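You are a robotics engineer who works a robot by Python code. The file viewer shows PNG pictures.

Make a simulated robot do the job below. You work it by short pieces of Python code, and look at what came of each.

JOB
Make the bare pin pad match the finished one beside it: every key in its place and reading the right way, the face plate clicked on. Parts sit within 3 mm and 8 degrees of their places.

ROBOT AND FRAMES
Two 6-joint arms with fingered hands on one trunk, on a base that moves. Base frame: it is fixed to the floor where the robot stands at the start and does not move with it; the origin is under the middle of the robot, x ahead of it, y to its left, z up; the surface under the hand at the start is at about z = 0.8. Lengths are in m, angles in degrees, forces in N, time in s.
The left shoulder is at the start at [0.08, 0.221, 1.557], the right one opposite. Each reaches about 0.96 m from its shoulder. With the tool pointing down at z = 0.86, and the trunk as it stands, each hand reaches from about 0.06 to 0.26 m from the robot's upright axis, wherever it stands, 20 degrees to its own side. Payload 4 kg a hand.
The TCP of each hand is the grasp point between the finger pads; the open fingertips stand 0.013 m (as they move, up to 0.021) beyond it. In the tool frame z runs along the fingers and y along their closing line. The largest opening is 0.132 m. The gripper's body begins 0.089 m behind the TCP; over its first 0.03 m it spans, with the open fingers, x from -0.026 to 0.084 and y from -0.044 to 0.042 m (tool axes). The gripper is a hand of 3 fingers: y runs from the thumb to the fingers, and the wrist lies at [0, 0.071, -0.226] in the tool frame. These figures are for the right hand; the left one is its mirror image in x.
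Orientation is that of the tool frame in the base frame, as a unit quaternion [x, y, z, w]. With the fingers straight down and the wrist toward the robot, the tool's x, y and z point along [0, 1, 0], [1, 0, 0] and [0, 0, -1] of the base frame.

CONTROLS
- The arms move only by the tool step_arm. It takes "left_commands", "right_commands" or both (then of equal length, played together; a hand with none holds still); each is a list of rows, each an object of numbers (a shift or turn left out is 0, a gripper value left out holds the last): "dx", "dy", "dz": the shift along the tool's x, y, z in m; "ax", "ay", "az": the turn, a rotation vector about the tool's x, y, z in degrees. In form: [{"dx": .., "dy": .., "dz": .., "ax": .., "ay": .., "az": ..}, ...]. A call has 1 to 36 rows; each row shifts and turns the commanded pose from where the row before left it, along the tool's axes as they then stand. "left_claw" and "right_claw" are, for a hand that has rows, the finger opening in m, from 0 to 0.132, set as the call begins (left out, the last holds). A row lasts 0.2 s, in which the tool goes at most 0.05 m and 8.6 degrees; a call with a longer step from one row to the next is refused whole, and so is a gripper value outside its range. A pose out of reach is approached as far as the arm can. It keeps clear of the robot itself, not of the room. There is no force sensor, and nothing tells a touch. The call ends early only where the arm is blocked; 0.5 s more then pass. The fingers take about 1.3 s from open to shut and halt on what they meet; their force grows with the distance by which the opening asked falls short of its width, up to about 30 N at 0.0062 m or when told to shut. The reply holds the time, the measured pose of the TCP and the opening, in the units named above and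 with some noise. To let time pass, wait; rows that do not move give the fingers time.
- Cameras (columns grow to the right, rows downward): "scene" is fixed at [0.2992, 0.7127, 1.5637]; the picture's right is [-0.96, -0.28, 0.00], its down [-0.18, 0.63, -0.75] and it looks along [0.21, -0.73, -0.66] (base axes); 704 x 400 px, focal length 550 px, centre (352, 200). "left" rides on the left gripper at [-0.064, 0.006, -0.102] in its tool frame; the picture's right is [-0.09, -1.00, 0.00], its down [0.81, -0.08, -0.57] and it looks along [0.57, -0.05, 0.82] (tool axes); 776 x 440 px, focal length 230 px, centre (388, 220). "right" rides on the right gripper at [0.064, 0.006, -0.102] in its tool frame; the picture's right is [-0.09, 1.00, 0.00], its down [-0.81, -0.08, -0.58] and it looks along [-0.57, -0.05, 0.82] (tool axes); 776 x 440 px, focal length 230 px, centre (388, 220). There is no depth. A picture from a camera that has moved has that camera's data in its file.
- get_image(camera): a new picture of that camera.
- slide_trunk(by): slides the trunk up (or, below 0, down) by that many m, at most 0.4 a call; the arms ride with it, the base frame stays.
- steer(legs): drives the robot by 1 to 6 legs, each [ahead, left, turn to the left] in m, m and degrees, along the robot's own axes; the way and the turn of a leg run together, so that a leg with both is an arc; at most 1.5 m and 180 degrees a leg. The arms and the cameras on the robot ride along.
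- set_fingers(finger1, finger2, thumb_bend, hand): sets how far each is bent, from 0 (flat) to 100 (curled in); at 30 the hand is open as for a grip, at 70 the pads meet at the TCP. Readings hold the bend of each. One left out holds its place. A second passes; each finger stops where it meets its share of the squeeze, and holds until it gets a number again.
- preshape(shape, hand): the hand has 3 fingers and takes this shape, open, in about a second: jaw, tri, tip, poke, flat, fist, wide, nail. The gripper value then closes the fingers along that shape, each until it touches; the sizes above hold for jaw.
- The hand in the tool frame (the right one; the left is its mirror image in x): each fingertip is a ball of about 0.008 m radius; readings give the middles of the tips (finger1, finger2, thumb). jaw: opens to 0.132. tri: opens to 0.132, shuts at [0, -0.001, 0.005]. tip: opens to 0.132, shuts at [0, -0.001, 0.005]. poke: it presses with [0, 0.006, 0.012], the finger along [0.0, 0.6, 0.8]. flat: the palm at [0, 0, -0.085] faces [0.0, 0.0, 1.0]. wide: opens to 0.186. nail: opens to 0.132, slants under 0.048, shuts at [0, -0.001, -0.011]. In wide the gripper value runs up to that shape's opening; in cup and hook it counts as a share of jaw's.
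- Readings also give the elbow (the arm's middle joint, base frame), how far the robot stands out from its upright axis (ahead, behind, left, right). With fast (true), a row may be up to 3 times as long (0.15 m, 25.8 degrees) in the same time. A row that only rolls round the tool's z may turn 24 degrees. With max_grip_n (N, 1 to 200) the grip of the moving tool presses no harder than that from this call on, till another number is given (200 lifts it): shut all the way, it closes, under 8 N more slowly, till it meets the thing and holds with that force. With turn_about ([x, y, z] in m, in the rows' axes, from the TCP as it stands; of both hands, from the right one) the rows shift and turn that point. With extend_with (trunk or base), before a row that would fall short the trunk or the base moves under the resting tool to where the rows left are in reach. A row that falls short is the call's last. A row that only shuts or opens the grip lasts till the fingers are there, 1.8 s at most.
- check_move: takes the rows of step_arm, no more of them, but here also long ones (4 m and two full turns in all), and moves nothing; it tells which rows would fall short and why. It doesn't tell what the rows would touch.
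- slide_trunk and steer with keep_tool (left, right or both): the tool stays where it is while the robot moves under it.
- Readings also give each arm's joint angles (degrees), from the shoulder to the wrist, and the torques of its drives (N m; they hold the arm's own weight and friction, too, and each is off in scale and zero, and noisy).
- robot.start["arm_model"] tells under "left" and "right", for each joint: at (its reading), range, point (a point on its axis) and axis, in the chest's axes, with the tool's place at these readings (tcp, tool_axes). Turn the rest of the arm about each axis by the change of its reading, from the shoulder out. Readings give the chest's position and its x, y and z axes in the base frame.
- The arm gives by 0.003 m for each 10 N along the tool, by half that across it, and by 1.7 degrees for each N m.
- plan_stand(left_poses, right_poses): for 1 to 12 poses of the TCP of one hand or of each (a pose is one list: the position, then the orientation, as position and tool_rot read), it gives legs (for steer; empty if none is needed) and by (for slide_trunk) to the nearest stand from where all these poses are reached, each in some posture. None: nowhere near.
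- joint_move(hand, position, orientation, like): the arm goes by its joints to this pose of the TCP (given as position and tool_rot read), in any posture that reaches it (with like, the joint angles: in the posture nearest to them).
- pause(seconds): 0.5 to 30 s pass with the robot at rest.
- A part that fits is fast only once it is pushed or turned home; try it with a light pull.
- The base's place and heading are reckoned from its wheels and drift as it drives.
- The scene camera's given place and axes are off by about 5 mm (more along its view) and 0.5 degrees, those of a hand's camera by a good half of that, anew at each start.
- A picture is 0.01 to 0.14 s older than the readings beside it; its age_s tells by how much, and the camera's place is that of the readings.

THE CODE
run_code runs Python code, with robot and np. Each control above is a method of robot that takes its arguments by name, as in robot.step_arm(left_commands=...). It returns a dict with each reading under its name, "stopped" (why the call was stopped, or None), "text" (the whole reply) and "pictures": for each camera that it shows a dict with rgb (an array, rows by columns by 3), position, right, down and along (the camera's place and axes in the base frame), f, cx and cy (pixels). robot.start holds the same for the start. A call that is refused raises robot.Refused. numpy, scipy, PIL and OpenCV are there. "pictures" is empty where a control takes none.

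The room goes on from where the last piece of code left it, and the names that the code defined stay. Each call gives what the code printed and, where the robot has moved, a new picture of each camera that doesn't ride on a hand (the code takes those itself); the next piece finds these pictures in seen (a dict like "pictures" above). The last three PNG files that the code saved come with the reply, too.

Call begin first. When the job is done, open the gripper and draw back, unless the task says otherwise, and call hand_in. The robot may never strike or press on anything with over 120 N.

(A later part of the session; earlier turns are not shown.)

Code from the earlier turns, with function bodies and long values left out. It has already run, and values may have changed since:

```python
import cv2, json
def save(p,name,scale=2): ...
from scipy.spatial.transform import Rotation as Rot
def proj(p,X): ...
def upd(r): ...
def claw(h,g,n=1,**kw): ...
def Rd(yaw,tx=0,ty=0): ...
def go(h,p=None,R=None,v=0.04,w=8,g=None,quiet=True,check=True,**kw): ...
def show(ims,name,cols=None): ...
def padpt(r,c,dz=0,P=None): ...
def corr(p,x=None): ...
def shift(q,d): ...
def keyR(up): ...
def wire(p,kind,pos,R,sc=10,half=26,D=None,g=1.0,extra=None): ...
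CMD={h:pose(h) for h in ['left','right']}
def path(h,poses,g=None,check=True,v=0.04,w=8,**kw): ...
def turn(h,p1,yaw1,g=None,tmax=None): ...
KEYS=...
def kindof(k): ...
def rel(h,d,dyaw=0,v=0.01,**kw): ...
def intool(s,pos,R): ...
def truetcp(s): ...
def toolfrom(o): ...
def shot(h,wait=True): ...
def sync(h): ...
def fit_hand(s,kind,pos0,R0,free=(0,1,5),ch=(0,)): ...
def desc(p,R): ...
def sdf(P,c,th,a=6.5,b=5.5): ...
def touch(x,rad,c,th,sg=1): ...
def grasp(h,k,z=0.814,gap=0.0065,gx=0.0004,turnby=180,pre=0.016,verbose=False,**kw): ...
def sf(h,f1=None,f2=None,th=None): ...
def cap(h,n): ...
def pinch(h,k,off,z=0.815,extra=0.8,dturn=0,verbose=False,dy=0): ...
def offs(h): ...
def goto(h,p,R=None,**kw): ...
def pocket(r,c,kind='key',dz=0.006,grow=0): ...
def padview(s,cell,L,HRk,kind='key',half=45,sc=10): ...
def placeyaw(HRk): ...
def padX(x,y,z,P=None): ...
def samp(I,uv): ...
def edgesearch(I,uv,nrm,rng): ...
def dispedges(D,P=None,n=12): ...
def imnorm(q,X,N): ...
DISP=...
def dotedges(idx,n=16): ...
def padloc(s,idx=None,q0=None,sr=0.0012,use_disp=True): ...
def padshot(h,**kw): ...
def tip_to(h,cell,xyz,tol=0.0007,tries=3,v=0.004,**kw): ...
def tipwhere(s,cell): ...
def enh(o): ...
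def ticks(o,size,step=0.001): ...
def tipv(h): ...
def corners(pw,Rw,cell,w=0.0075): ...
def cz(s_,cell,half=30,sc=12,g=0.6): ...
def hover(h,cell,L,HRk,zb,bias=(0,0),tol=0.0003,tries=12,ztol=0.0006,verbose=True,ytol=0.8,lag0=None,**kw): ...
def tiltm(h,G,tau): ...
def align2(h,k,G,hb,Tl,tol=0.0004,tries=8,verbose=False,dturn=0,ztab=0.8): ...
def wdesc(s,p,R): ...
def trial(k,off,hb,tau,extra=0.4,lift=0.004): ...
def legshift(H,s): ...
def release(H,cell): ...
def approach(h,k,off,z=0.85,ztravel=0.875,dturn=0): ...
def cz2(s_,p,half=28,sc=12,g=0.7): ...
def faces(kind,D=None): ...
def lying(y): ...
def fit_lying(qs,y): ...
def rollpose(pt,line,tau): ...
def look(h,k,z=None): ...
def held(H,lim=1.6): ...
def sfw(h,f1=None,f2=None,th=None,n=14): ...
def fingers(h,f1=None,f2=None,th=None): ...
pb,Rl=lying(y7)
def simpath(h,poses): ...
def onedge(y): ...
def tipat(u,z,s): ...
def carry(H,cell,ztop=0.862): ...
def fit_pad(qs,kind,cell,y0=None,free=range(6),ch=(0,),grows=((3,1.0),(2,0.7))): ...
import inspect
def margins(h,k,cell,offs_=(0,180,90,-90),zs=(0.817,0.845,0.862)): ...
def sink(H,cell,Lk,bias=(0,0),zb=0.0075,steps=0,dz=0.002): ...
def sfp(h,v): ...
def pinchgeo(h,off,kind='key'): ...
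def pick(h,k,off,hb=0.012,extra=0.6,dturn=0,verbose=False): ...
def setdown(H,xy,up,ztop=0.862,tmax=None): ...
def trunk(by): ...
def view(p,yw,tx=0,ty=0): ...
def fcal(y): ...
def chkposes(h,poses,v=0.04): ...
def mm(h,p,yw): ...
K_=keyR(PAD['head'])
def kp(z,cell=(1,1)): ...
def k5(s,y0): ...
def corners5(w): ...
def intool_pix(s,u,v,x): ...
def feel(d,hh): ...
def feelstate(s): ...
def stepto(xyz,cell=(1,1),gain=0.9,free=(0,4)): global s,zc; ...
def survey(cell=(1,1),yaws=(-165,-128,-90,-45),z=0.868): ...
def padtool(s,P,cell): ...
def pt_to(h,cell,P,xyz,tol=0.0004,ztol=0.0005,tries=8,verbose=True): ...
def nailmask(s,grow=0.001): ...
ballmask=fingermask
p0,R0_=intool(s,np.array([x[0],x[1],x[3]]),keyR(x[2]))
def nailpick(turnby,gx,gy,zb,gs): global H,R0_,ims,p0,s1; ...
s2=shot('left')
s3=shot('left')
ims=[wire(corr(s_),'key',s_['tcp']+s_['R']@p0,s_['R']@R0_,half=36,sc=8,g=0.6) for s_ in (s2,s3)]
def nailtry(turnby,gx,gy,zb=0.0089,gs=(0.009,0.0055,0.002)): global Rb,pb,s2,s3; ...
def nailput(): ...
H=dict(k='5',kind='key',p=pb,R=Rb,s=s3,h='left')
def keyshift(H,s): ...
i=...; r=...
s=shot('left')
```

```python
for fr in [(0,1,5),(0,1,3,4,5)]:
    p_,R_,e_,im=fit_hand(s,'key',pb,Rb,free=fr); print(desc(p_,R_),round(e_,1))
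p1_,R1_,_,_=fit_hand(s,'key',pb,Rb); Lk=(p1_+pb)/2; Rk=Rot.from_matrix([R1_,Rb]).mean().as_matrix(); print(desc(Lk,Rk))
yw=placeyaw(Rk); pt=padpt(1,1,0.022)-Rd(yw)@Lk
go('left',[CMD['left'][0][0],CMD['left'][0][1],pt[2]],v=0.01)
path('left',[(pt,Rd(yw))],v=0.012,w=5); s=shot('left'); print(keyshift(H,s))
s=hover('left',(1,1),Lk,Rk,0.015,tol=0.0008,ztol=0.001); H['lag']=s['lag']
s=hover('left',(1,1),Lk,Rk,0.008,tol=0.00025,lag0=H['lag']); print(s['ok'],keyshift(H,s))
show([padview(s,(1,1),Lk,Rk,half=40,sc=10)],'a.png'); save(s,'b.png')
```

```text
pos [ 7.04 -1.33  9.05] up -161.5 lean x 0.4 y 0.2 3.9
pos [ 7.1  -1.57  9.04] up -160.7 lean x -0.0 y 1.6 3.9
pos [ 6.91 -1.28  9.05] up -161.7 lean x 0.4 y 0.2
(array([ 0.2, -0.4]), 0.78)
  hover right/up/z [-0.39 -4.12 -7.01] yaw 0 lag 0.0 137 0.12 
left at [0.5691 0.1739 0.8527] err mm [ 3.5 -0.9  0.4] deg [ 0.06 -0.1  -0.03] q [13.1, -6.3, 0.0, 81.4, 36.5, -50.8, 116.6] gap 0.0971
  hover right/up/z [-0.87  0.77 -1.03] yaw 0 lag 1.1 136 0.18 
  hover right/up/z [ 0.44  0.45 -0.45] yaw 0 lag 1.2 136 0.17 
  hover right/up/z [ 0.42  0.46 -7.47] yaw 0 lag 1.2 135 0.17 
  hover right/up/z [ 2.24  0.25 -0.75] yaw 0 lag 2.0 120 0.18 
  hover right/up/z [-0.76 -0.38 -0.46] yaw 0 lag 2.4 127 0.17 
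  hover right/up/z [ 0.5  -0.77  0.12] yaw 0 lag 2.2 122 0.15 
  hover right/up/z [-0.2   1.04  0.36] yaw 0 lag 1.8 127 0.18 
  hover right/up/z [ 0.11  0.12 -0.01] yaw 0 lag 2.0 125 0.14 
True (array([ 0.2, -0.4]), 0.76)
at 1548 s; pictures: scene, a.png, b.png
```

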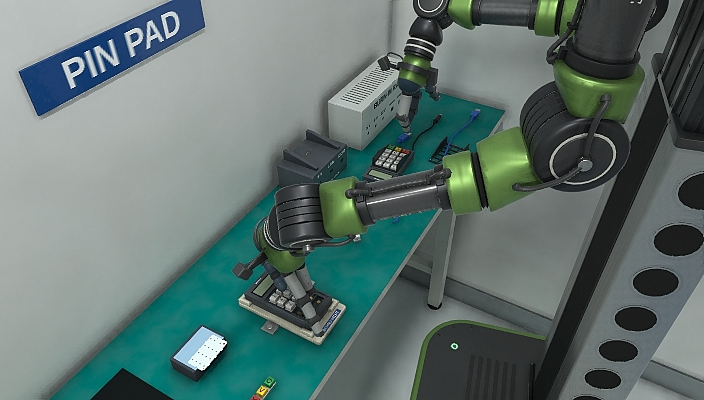

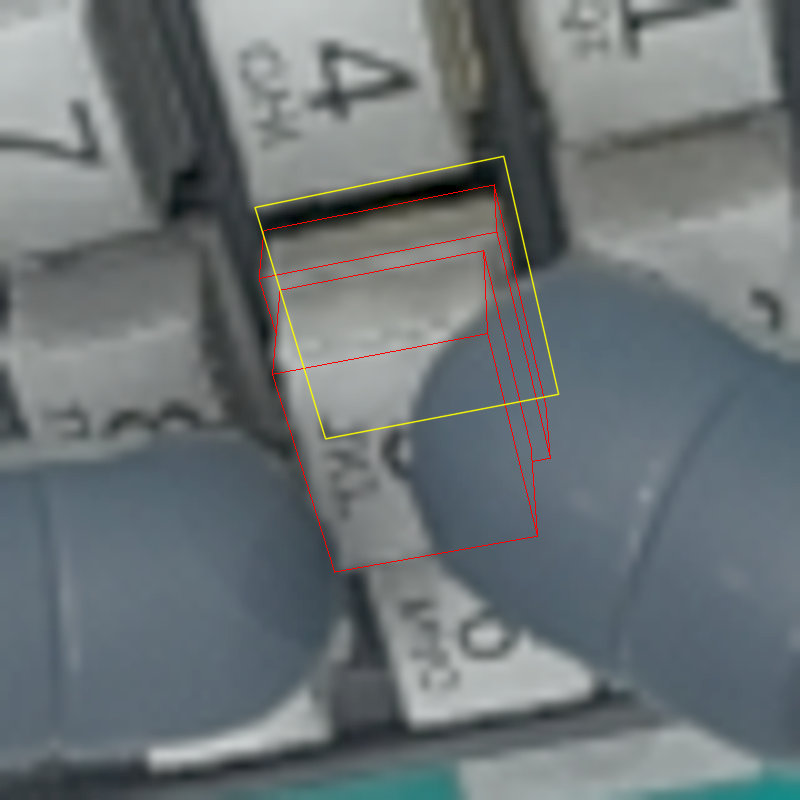

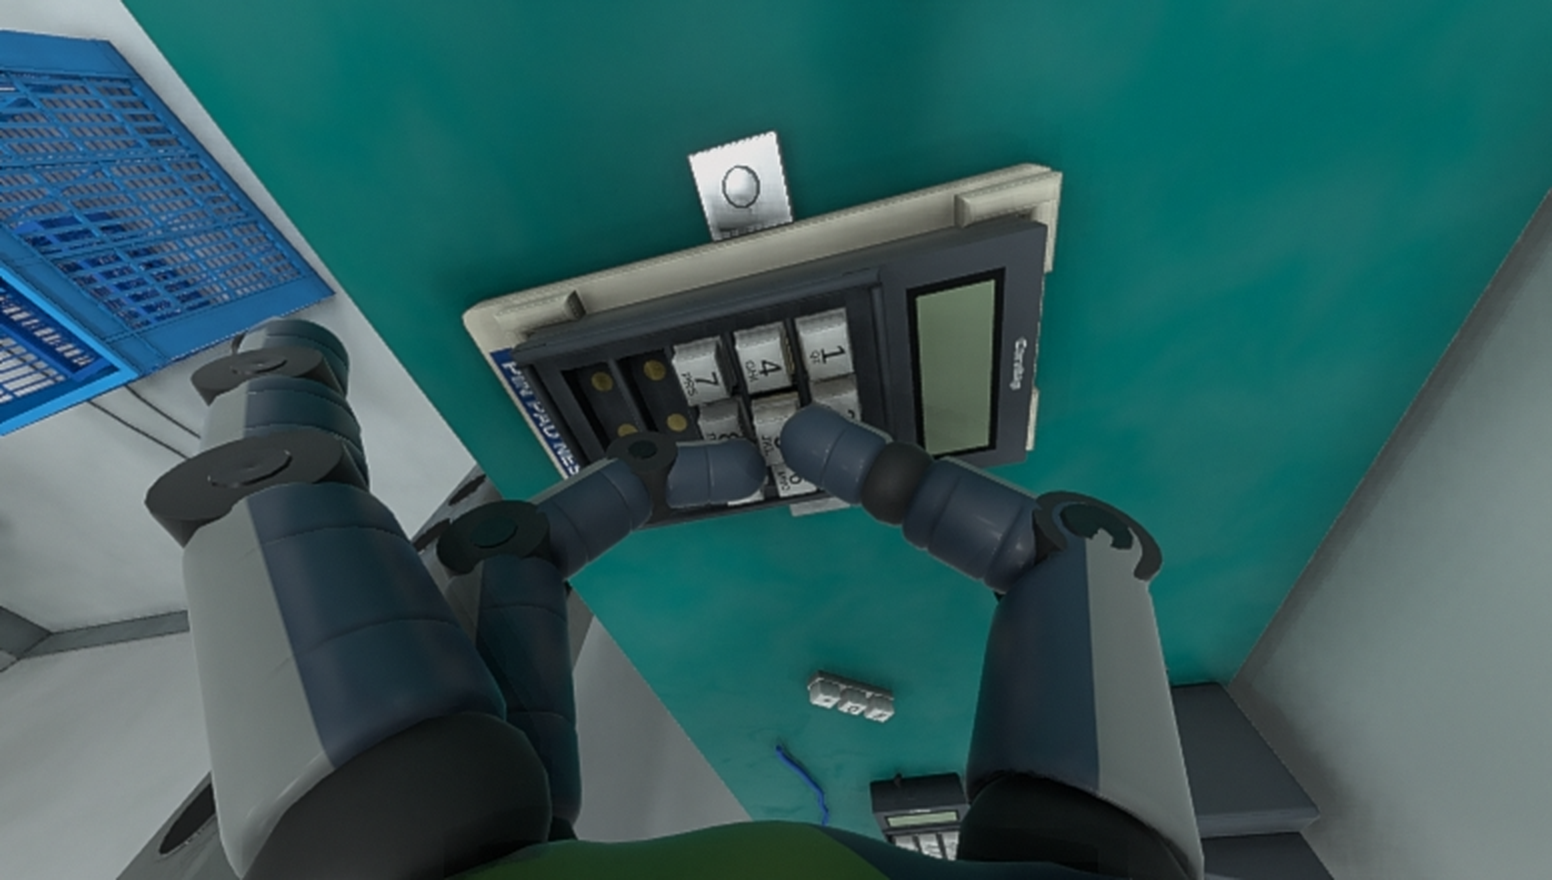

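```python
H['s']=s; ims=[]
def feed(H,cell,Lk,Rk,zend,step=1.0,lim=1.6,n=10,bias=(0,0),shiftf=None):
    global s
    for i in range(n):
        c=padtool(s,Lk,cell); 
        if c[2]<zend+0.4: return True
        ex=np.array(bias)-c[:2]; dz=-min(step,c[2]-zend) if np.abs(ex).max()<0.6 or c[2]<4.5 else 0
        rel('left',K_@np.r_[np.clip(ex*0.6,-0.6,0.6),dz]/1000,v=0.002); s=padshot('left'); sh,cc=(shiftf or keyshift)(H,s)
        print(padtool(s,Lk,cell).round(2),'shift',sh,cc,'lag %.1f'%((s['t']-CMD['left'][0])[2]*1000),s['o']['n'])
        if np.abs(sh).max()>lim or cc<0.6: return False
    return False
ok=feed(H,(1,1),Lk,Rk,2.3); print(ok)
show([padview(s,(1,1),Lk,Rk,half=40,sc=10)],'a.png')
```

```text
left at [0.5673 0.1728 0.8389] err mm [0.9 0.1 3.5] deg [ 0.06 -0.1  -0.03] q [13.0, -5.5, 0.0, 77.9, 37.8, -48.6, 114.7] gap 0.0971
[ 0.01 -0.08  7.38] shift [0. 0.] 1.0 lag 2.3 126
[-0.68 -0.62  6.73] shift [0. 0.] 1.0 lag 2.7 120
left at [0.5673 0.1735 0.8395] err mm [0.6 1.3 5.1] deg [ 0.06 -0.1  -0.19] q [12.9, -5.4, 0.0, 77.7, 37.9, -48.5, 114.6] gap 0.0971
[ 0.41 -0.1   7.07] shift [0. 0.] 1.0 lag 3.0 127
[ 0.53 -0.03  5.5 ] shift [0. 0.] 0.99 lag 2.5 120
[0.16 0.44 4.91] shift [-0.4  0. ] 0.96 lag 2.9 120
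left at [0.5686 0.174  0.8346] err mm [1.9 1.1 3.2] deg [ 0.06 -0.1  -0.03] q [13.1, -5.1, 0.0, 76.8, 38.3, -48.0, 113.9] gap 0.0969
[-0.58 -0.08  3.48] shift [-0.8 -0.8] 0.89 lag 2.4 111
left at [0.568  0.1725 0.8336] err mm [ 1.3 -0.1  3.2] deg [ 0.06 -0.1  -0.03] q [12.9, -5.1, 0.0, 76.7, 38.2, -47.9, 114.0] gap 0.0969
[-0.28 -0.19  3.07] shift [-0.8 -0.6] 0.91 lag 3.0 113
left at [0.5679 0.1724 0.8334] err mm [1.2 0.  3.8] deg [ 0.06 -0.1  -0.03] q [12.9, -5.1, 0.0, 76.6, 38.3, -47.9, 114.0] gap 0.0968
[-0.31 -0.07  3.  ] shift [-1.2 -0.6] 0.92 lag 3.7 112
left at [0.568  0.1724 0.8333] err mm [1.3 0.2 4.4] deg [ 0.06 -0.1  -0.03] q [12.9, -5.1, 0.0, 76.6, 38.3, -47.9, 114.0] gap 0.0968
[-0.31 -0.04  3.01] shift [-1.2 -0.8] 0.93 lag 4.4 109
left at [0.5689 0.1712 0.8335] err mm [ 2.2 -0.8  5.3] deg [ 0.06 -0.1  -0.03] q [12.9, -5.0, 0.0, 76.4, 38.3, -47.8, 114.0] gap 0.0965
[-0.34  0.06  2.74] shift [-1.2 -0.6] 0.91 lag 4.9 109
False
at 1559 s; pictures: scene, a.png
```

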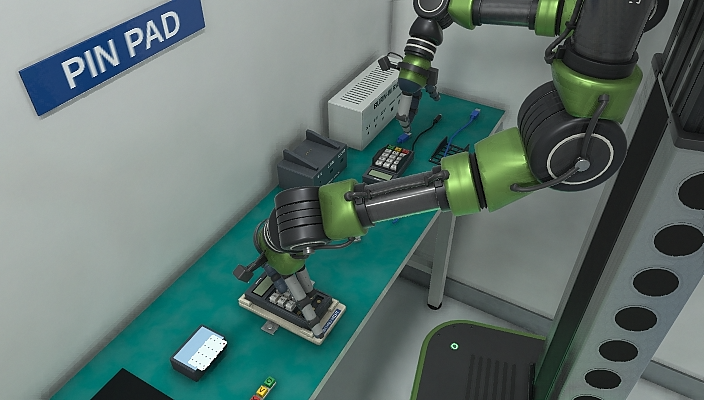

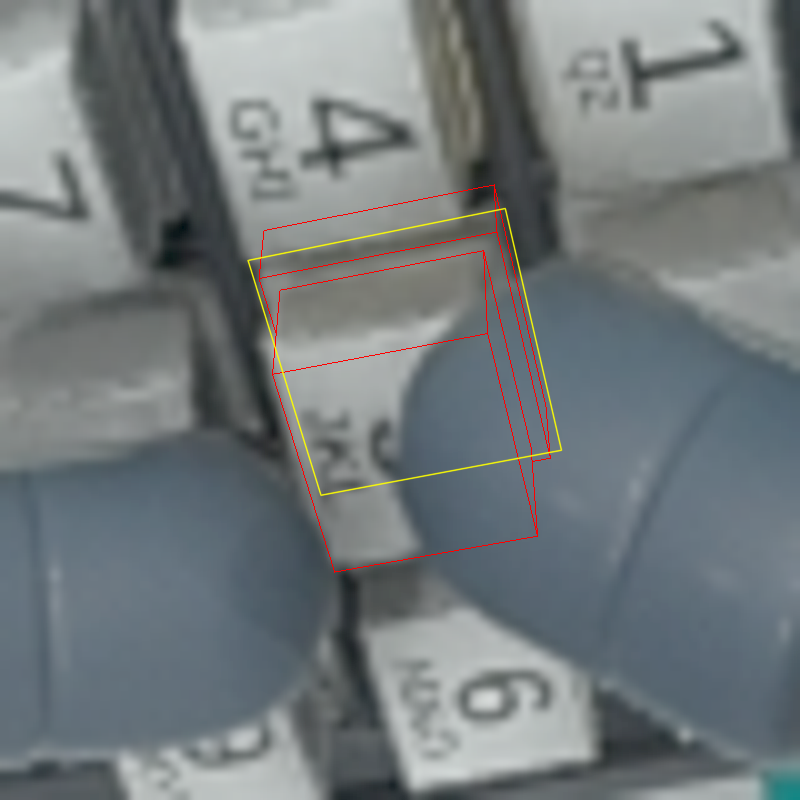

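```python
rel('left',[0,0,0.0022],v=0.002); s=padshot('left'); print(padtool(s,Lk,(1,1)).round(2),keyshift(H,s),'lag %.1f'%((s['t']-CMD['left'][0])[2]*1000))
ims=[wire(s['o'],'key',padpt(1,1),K_,half=36,sc=8,g=0.7)]
r=sf('left',None,50,None); s=padshot('left'); print(r['left_bend'],s['tips'][1:].tolist(),padtool(s,Lk,(1,1)).round(2),keyshift(H,s))
ims.append(wire(s['o'],'key',padpt(1,1),K_,half=36,sc=8,g=0.7)); show(ims,'a.png')
```

```text
left at [0.5689 0.1711 0.8339] err mm [ 2.2 -0.9  3.5] deg [ 0.1   0.06 -0.03] q [12.9, -5.0, 0.0, 76.6, 38.2, -48.0, 114.1] gap 0.0965
[-0.24  0.12  3.22] (array([-1.6, -1. ]), 0.96) lag 3.1
[2.0, 73.0, 59.0] [[0.0121, 0.0112, -0.0098], [0.0006, -0.01, -0.0125]] [-0.3  -0.22  2.62] (array([-0.6, -0.8]), 0.85)
at 1562 s; pictures: scene, a.png
```

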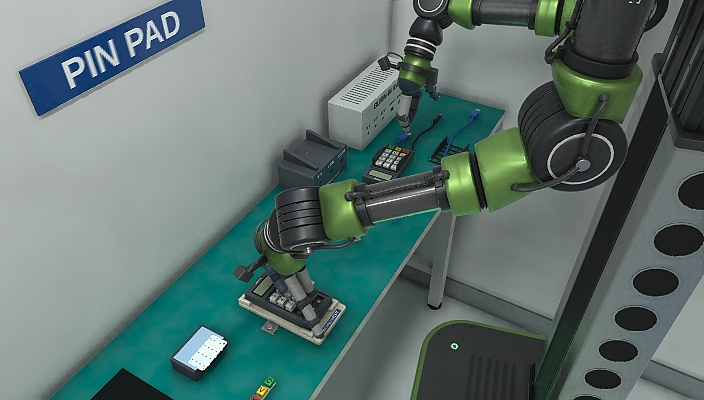

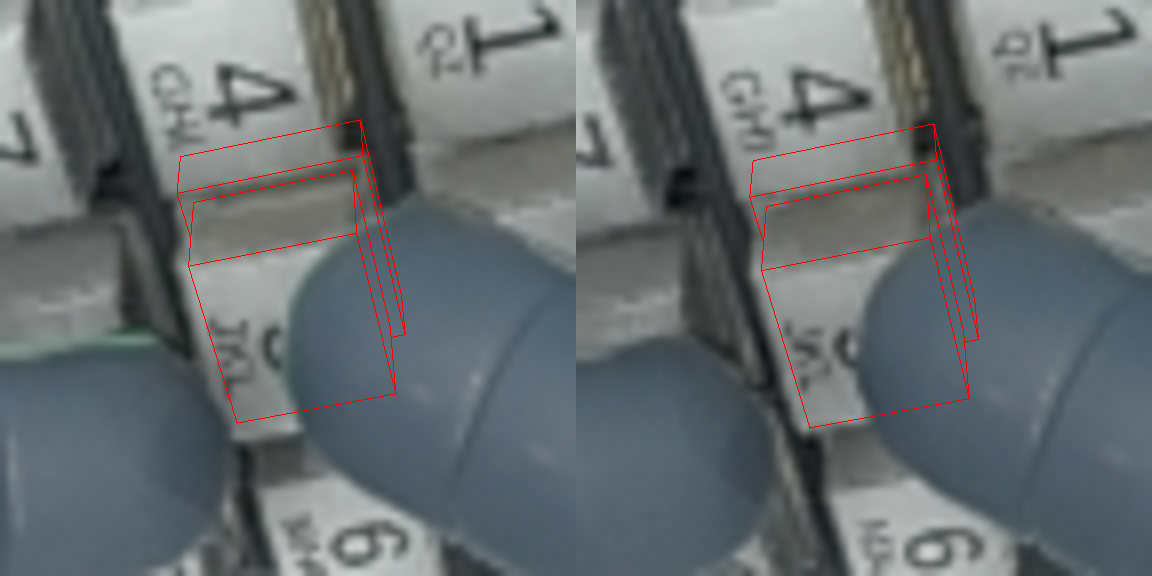

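```python
ims=[]
for dz in (0.002,0.003,0.004):
    rel('left',[0,0,dz],v=0.002); s=padshot('left'); ims.append(wire(s['o'],'key',padpt(1,1),K_,half=45,sc=6,g=0.7))
rel('left',[0,0,0.028],v=0.008); xh=CMD['left'][1][:,0]; rel('left',[xh[0]*0.025,xh[1]*0.025,0],v=0.015); s=padshot('left'); V=[s]
def allwire(s,cells,half=60,sc=7):
    ex=[]
    for c in cells:
        o=padpt(*c,0.013); ex.append(o+np.array([[-.0065,-.0055,0],[.0065,-.0055,0],[.0065,.0055,0],[-.0065,.0055,0]])@K_.T)
    return wire(s['o'],'key',padpt(1,1),K_,half=half,sc=sc,g=0.8,extra=ex)
show(ims,'a.png'); show([allwire(s,[(r_,c_) for r_ in range(3) for c_ in range(3)],half=55,sc=9)],'b.png')
```

```text
at 1569 s; pictures: scene, a.png, b.png
```

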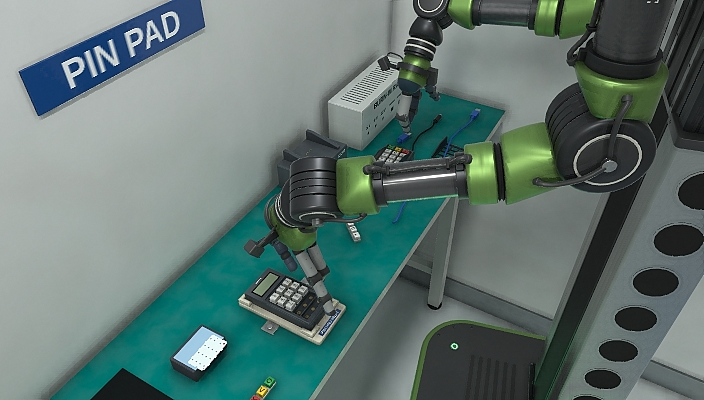

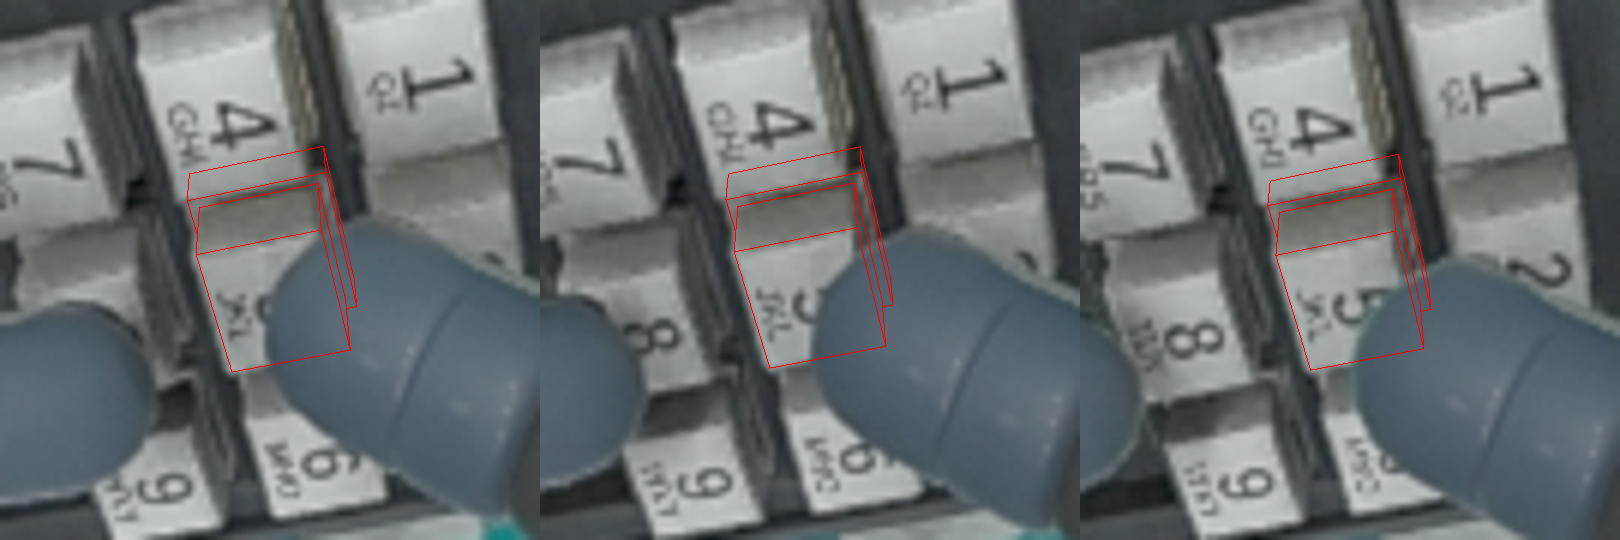

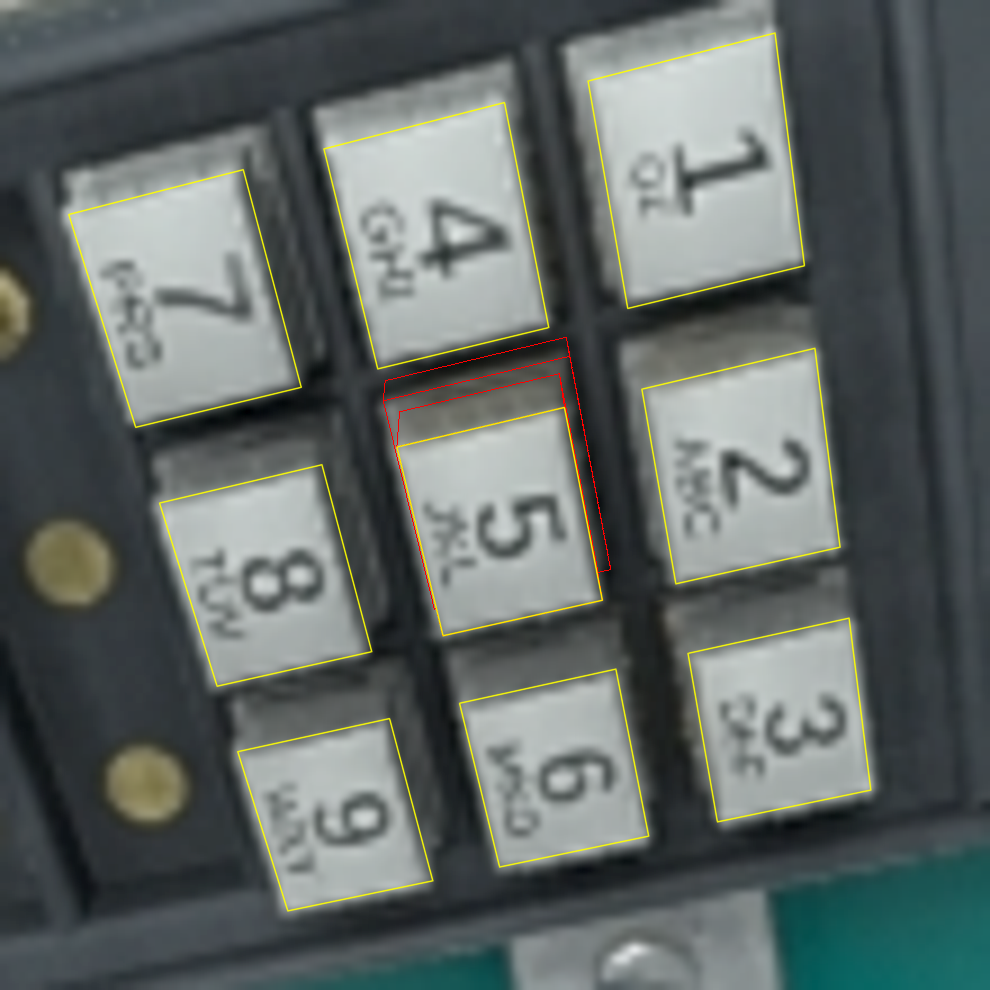

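```python
fingermask=ballmask
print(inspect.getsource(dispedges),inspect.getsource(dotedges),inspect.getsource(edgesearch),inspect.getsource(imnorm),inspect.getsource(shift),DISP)
cap('left',200); p=CMD['left'][0]; go('left',[p[0],p[1],0.885],v=0.02)
r=upd(robot.preshape(shape='nail',hand='left')); claw('left',0.02,6)
REF=[]
for yw,c,z in [(165,(3,1),0.862),(165,(4,1),0.85),(120,(2,1),0.87),(76,(0,1),0.868)]:
    xh=Rd(yw)[:,0]; pc=padpt(*c)+(xh*0.02 if yw<160 else 0); turn('left',[pc[0],pc[1],z],yw); s=padshot('left'); REF.append(s)
    o2=padloc(s,idx=[]); t2,R2=toolfrom(o2); print(yw,s['o']['n'],o2['n'],(K_.T@(t2-s['t'])*1000).round(2),np.degrees(Rot.from_matrix(R2@s['Rt'].T).as_rotvec()).round(2))
save(REF[1],'a.png'); save(REF[3],'b.png')
```

```text
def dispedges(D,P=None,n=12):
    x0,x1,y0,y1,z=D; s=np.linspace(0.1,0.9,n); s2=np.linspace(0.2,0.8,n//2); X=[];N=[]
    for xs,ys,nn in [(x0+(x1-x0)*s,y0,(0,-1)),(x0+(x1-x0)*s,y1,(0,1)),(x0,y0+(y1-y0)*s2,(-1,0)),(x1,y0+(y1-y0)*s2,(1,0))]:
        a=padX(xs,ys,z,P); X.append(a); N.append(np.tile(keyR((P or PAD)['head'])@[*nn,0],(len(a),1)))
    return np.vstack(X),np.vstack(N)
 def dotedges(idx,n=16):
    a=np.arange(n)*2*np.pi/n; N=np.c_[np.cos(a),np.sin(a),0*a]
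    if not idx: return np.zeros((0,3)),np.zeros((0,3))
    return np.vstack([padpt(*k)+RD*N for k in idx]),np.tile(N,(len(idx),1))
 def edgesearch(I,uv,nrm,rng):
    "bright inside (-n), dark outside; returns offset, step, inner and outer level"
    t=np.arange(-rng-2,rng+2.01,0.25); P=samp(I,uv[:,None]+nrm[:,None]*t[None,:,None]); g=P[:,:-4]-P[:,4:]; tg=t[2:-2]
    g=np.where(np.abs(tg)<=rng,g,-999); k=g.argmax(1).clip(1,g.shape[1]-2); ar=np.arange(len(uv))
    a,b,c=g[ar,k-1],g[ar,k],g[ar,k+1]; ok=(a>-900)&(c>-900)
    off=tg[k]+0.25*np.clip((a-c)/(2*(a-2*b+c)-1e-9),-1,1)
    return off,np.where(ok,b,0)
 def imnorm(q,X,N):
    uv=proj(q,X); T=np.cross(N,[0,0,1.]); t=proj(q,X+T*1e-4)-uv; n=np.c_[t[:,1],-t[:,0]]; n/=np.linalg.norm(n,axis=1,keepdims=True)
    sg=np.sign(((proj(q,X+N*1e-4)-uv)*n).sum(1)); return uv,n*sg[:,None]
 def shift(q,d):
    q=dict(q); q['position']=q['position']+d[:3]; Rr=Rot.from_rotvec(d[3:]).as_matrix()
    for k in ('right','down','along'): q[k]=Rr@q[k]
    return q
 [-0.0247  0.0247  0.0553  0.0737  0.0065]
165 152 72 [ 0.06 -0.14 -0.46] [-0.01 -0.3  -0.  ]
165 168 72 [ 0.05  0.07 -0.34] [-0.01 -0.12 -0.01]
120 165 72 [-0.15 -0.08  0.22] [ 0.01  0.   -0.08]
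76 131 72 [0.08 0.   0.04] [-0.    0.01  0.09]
at 1583 s; pictures: scene, a.png, b.png
```

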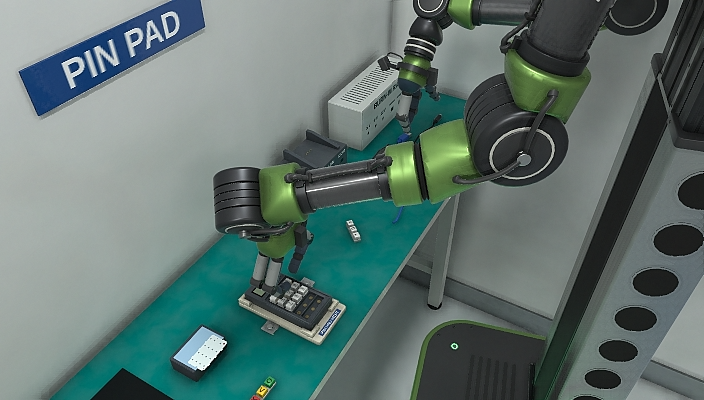

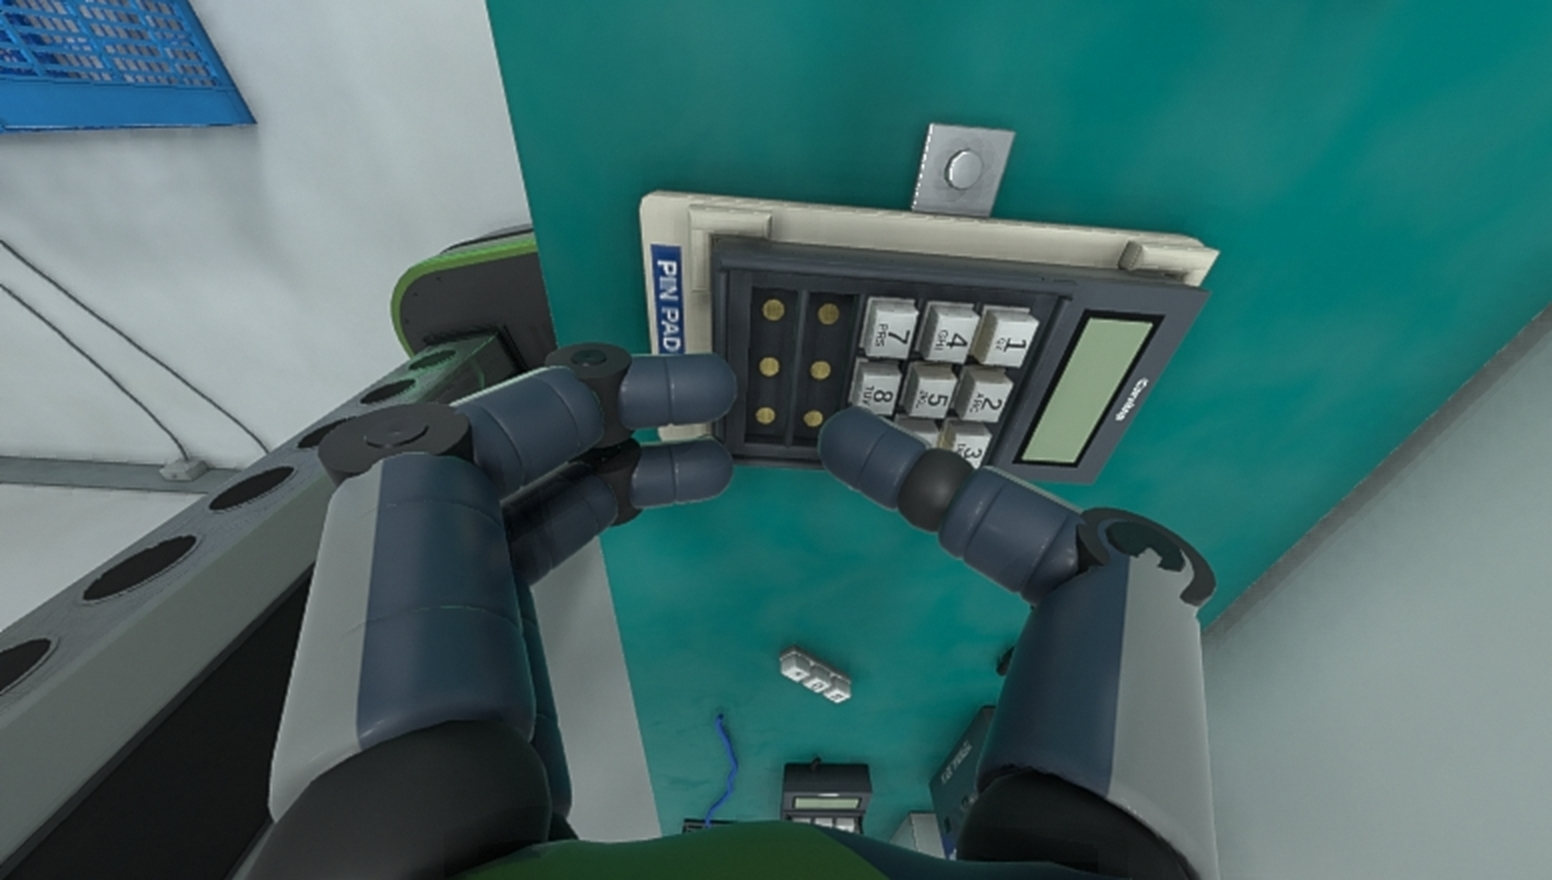

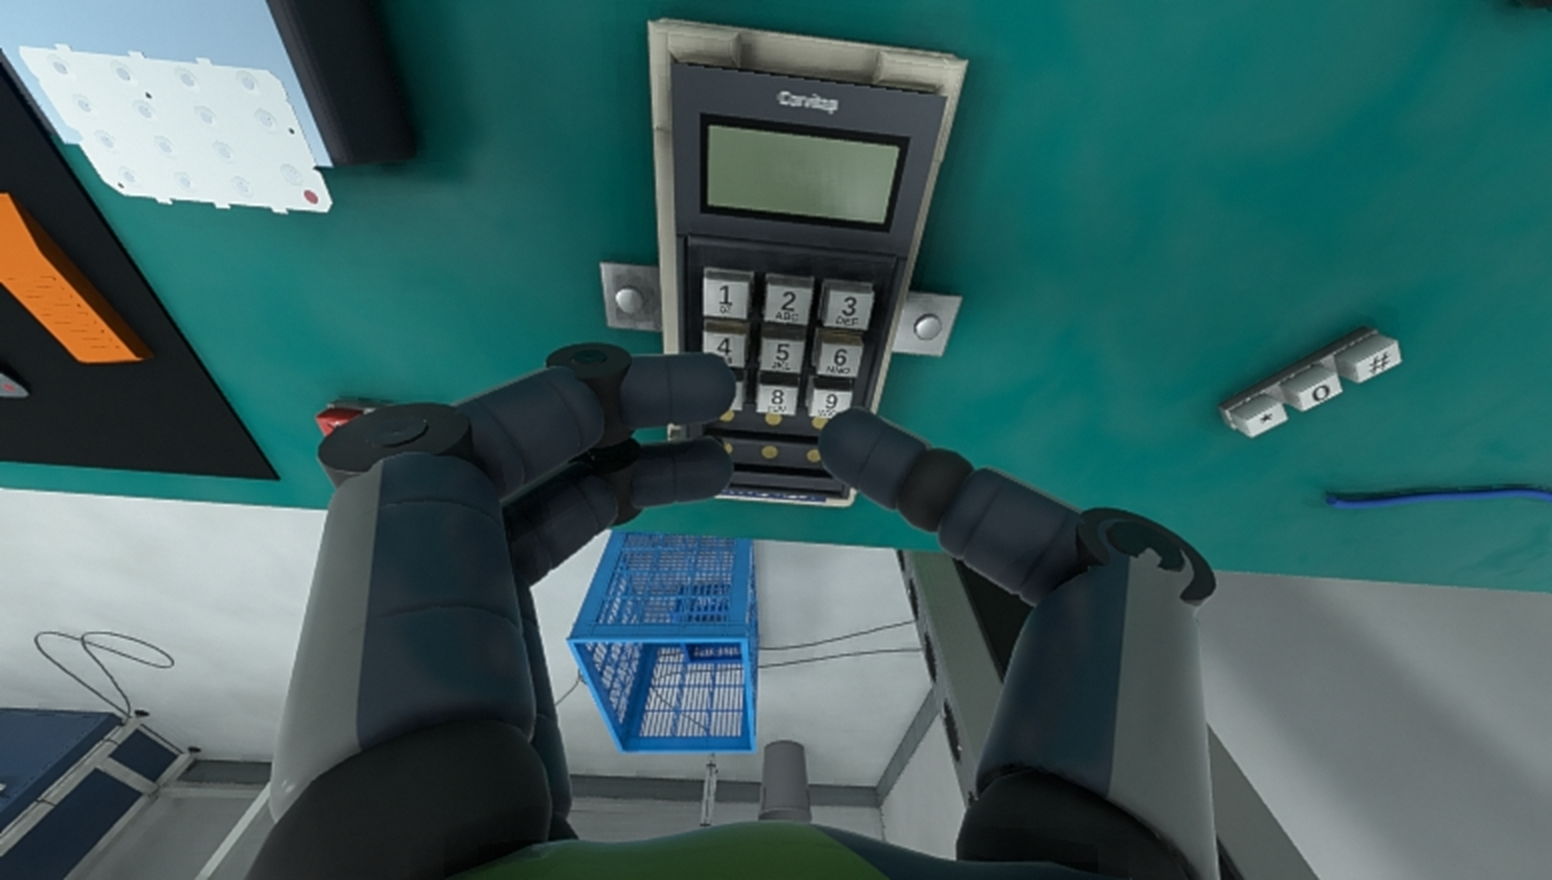

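```python
fingermask=nailmask
def stripgrab(k,turnby=180,zb=0.0089,z=0.84,ztravel=0.862):
    global ims
    x=KEYS[k]; yw=x[2]+turnby; pt=np.r_[x[:2],ztravel]; p=CMD['left'][0]
    if p[2]<ztravel-0.001: go('left',[p[0],p[1],ztravel],v=0.02)
    turn('left',pt,yw); pt[2]=z; go('left',pt,v=0.02); s,x,e,im=look('left',k); print('found',x.round(4),round(e,1)); KEYS[k]=list(x[:3])
    assert e<16
    s,x=align2('left',k,dict(turnby=turnby,gx=0.0,gy=-0.0011),zb-0.0057,np.eye(3),verbose=True)
    p0,R0=intool(s,np.array([x[0],x[1],x[3]]),keyR(x[2])); print(desc(p0,R0)); kind=kindof(k); ch=(0,1,2) if k=='c' else (0,)
    ims=[im,wire(corr(s),kind,s['tcp']+s['R']@p0,s['R']@R0,half=70,sc=4,g=0.7)]
    for g_ in (0.009,0.001): claw('left',g_,7,max_grip_n=3)
    s2=shot('left'); pb,Rb,e_,im=fit_hand(s2,kind,p0,R0,ch=ch); print('closed',s2['gap'],desc(pb,Rb),round(e_,1)); ims.append(im)
    rel('left',[0,0,0.005],v=0.003); s3=shot('left'); pc_,Rc,e_,im=fit_hand(s3,kind,pb,Rb,ch=ch); print('lifted',desc(pc_,Rc),round(e_,1)); ims.append(im)
    return dict(k=k,kind=kind,p=pb,R=Rb,s=s3,h='left',p0=p0,R0=R0,s2=s2,p3=pc_,R3=Rc)
H=stripgrab('c'); show(ims,'a.png',2)
```

```text
found [  0.5465   0.3353 -15.801    0.7993] 10.3
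  align c [  0.5457   0.333  -15.9263] 8.2 [ -3.02  -1.12 -30.75] 0.8
  align c [  0.5448   0.3339 -16.0983] 9.3 [-2.37  1.14 -1.48] 1.0
left at [0.545  0.3341 0.8083] err mm [ 3.3 -1.1  0.5] deg [-0.29 -0.37 -0.15] q [37.8, 2.1, 0.0, 64.2, 43.9, -48.6, 102.1] gap 0.0199
  align c [  0.5452   0.3338 -15.9422] 7.9 [ 0.1  -0.38  0.21] 0.8
pos [ 0.33 -1.27  8.69] up 179.3 lean x 0.1 y -0.4
closed 0.002 pos [ 0.24 -1.36  8.69] up -179.3 lean x 0.1 y -0.4 5.7
left at [0.5451 0.3339 0.8129] err mm [ 3.4 -1.3  0.1] deg [-0.29 -0.37 -0.08] q [37.8, 1.8, 0.0, 65.2, 43.4, -49.1, 103.0] gap 0.0018
lifted pos [ 0.21 -0.7   8.69] up 179.5 lean x 0.1 y -0.4 7.2
at 1599 s; pictures: scene, a.png
```

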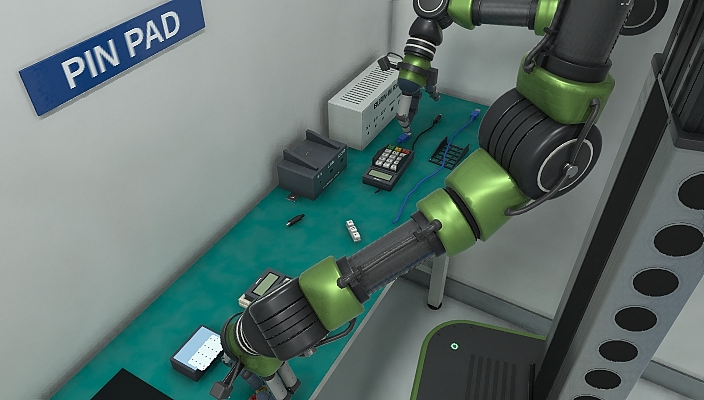

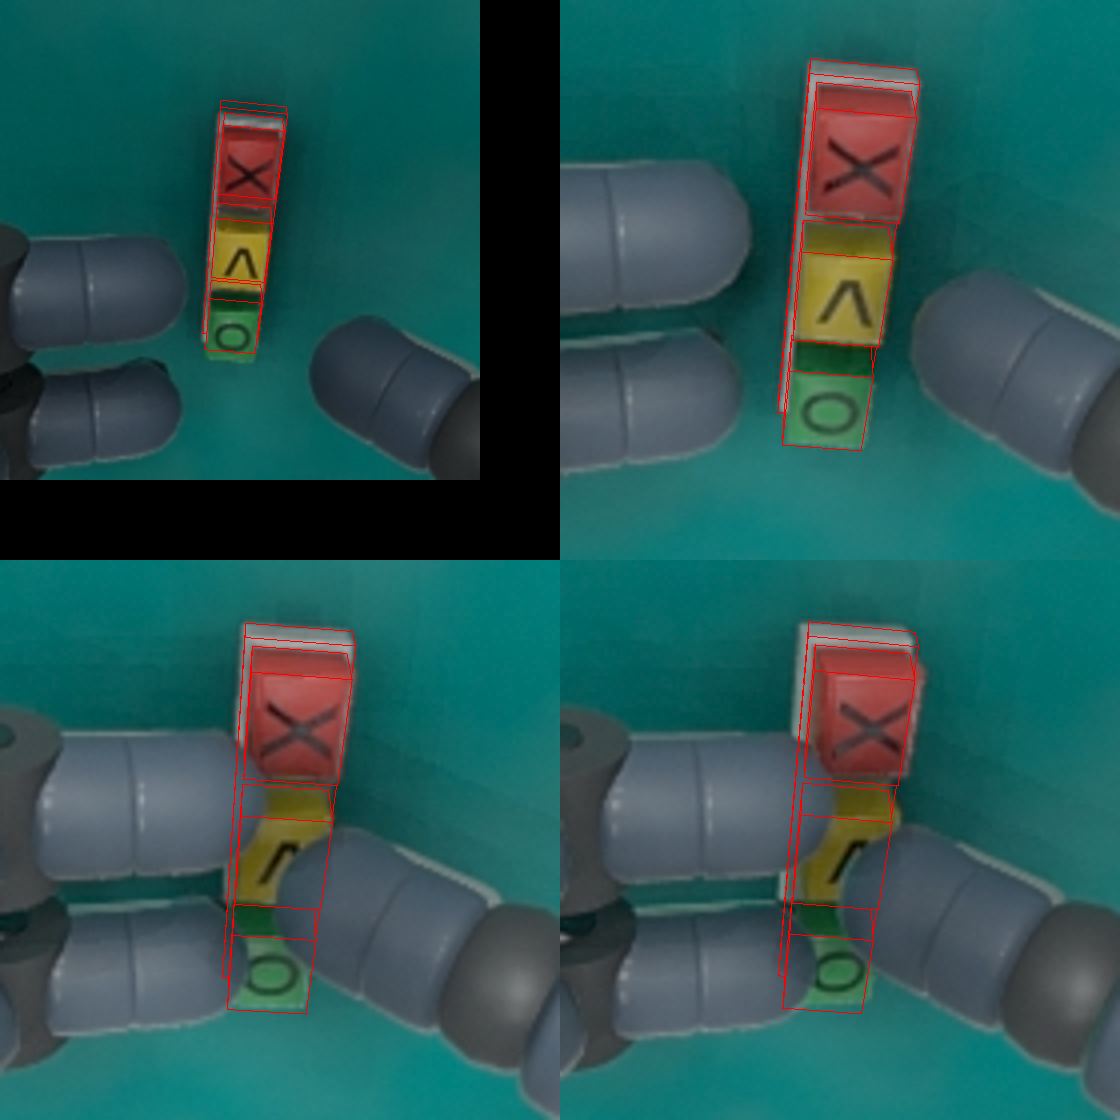

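```python
ims=[]
for s_ in (H['s2'],H['s'],shot('left')):
    p_,R_,e_,im=fit_hand(s_,H['kind'],H['p'],H['R'],free=(0,1,3,5),ch=(0,1,2)); print(desc(p_,R_),round(e_,1),s_['tips'].tolist()); ims.append(wire(corr(s_),H['kind'],s_['tcp']+s_['R']@p_,s_['R']@R_,half=62,sc=6,g=0.7))
show(ims,'a.png')
```

```text
pos [ 0.21 -0.19  8.66] up 179.3 lean x 0.1 y -4.4 5.3 [[-0.0125, 0.0101, -0.0095], [0.0117, 0.0091, -0.0101], [-0.0001, -0.0091, -0.0114]]
pos [-0.04  0.6   8.47] up 179.8 lean x 0.2 y -12.1 4.4 [[-0.0121, 0.0086, -0.0119], [0.0117, 0.0085, -0.0114], [0.0002, -0.0095, -0.012]]
pos [-0.07 -0.13  8.61] up -179.8 lean x 0.1 y -7.4 5.0 [[-0.0121, 0.0086, -0.0119], [0.0121, 0.0088, -0.01], [0.0002, -0.0095, -0.012]]
at 1600 s; pictures: scene
```

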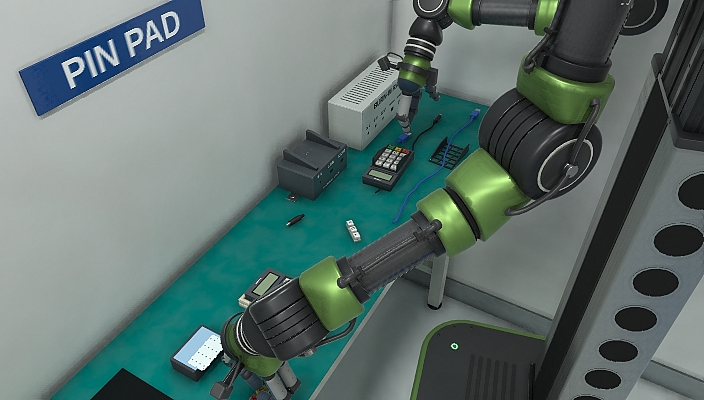

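```python
ims=[]
for i in range(4):
    s_=shot('left'); p_,R_,e_,im=fit_hand(s_,H['kind'],H['p'],H['R'],free=(0,1,3,5),ch=(0,1,2)); print(desc(p_,R_),round(e_,1),s_['tips'].tolist(),s_['gap']); ims.append(wire(corr(s_),H['kind'],s_['tcp']+s_['R']@p_,s_['R']@R_,half=60,sc=6,g=0.7))
show(ims,'a.png',2)
```

```text
pos [-0.07 -0.59  8.66] up -179.6 lean x 0.1 y -4.6 5.3 [[-0.012, 0.0089, -0.0104], [0.0121, 0.0088, -0.01], [0.0002, -0.0095, -0.012]] 0.0007
pos [-0.1  -1.03  8.67] up -178.7 lean x 0.1 y -4.2 5.0 [[-0.012, 0.0089, -0.0104], [0.0121, 0.0088, -0.01], [0.0002, -0.0095, -0.012]] 0.0007
pos [-0.09 -1.03  8.67] up -178.7 lean x 0.1 y -4.2 5.2 [[-0.012, 0.0089, -0.0104], [0.0121, 0.0088, -0.01], [0.0002, -0.0095, -0.012]] 0.0007
pos [-0.1  -1.03  8.67] up -178.7 lean x 0.1 y -4.1 5.2 [[-0.012, 0.0089, -0.0104], [0.0121, 0.0088, -0.01], [0.0002, -0.0095, -0.012]] 0.0007
at 1602 s; pictures: scene, a.png
```

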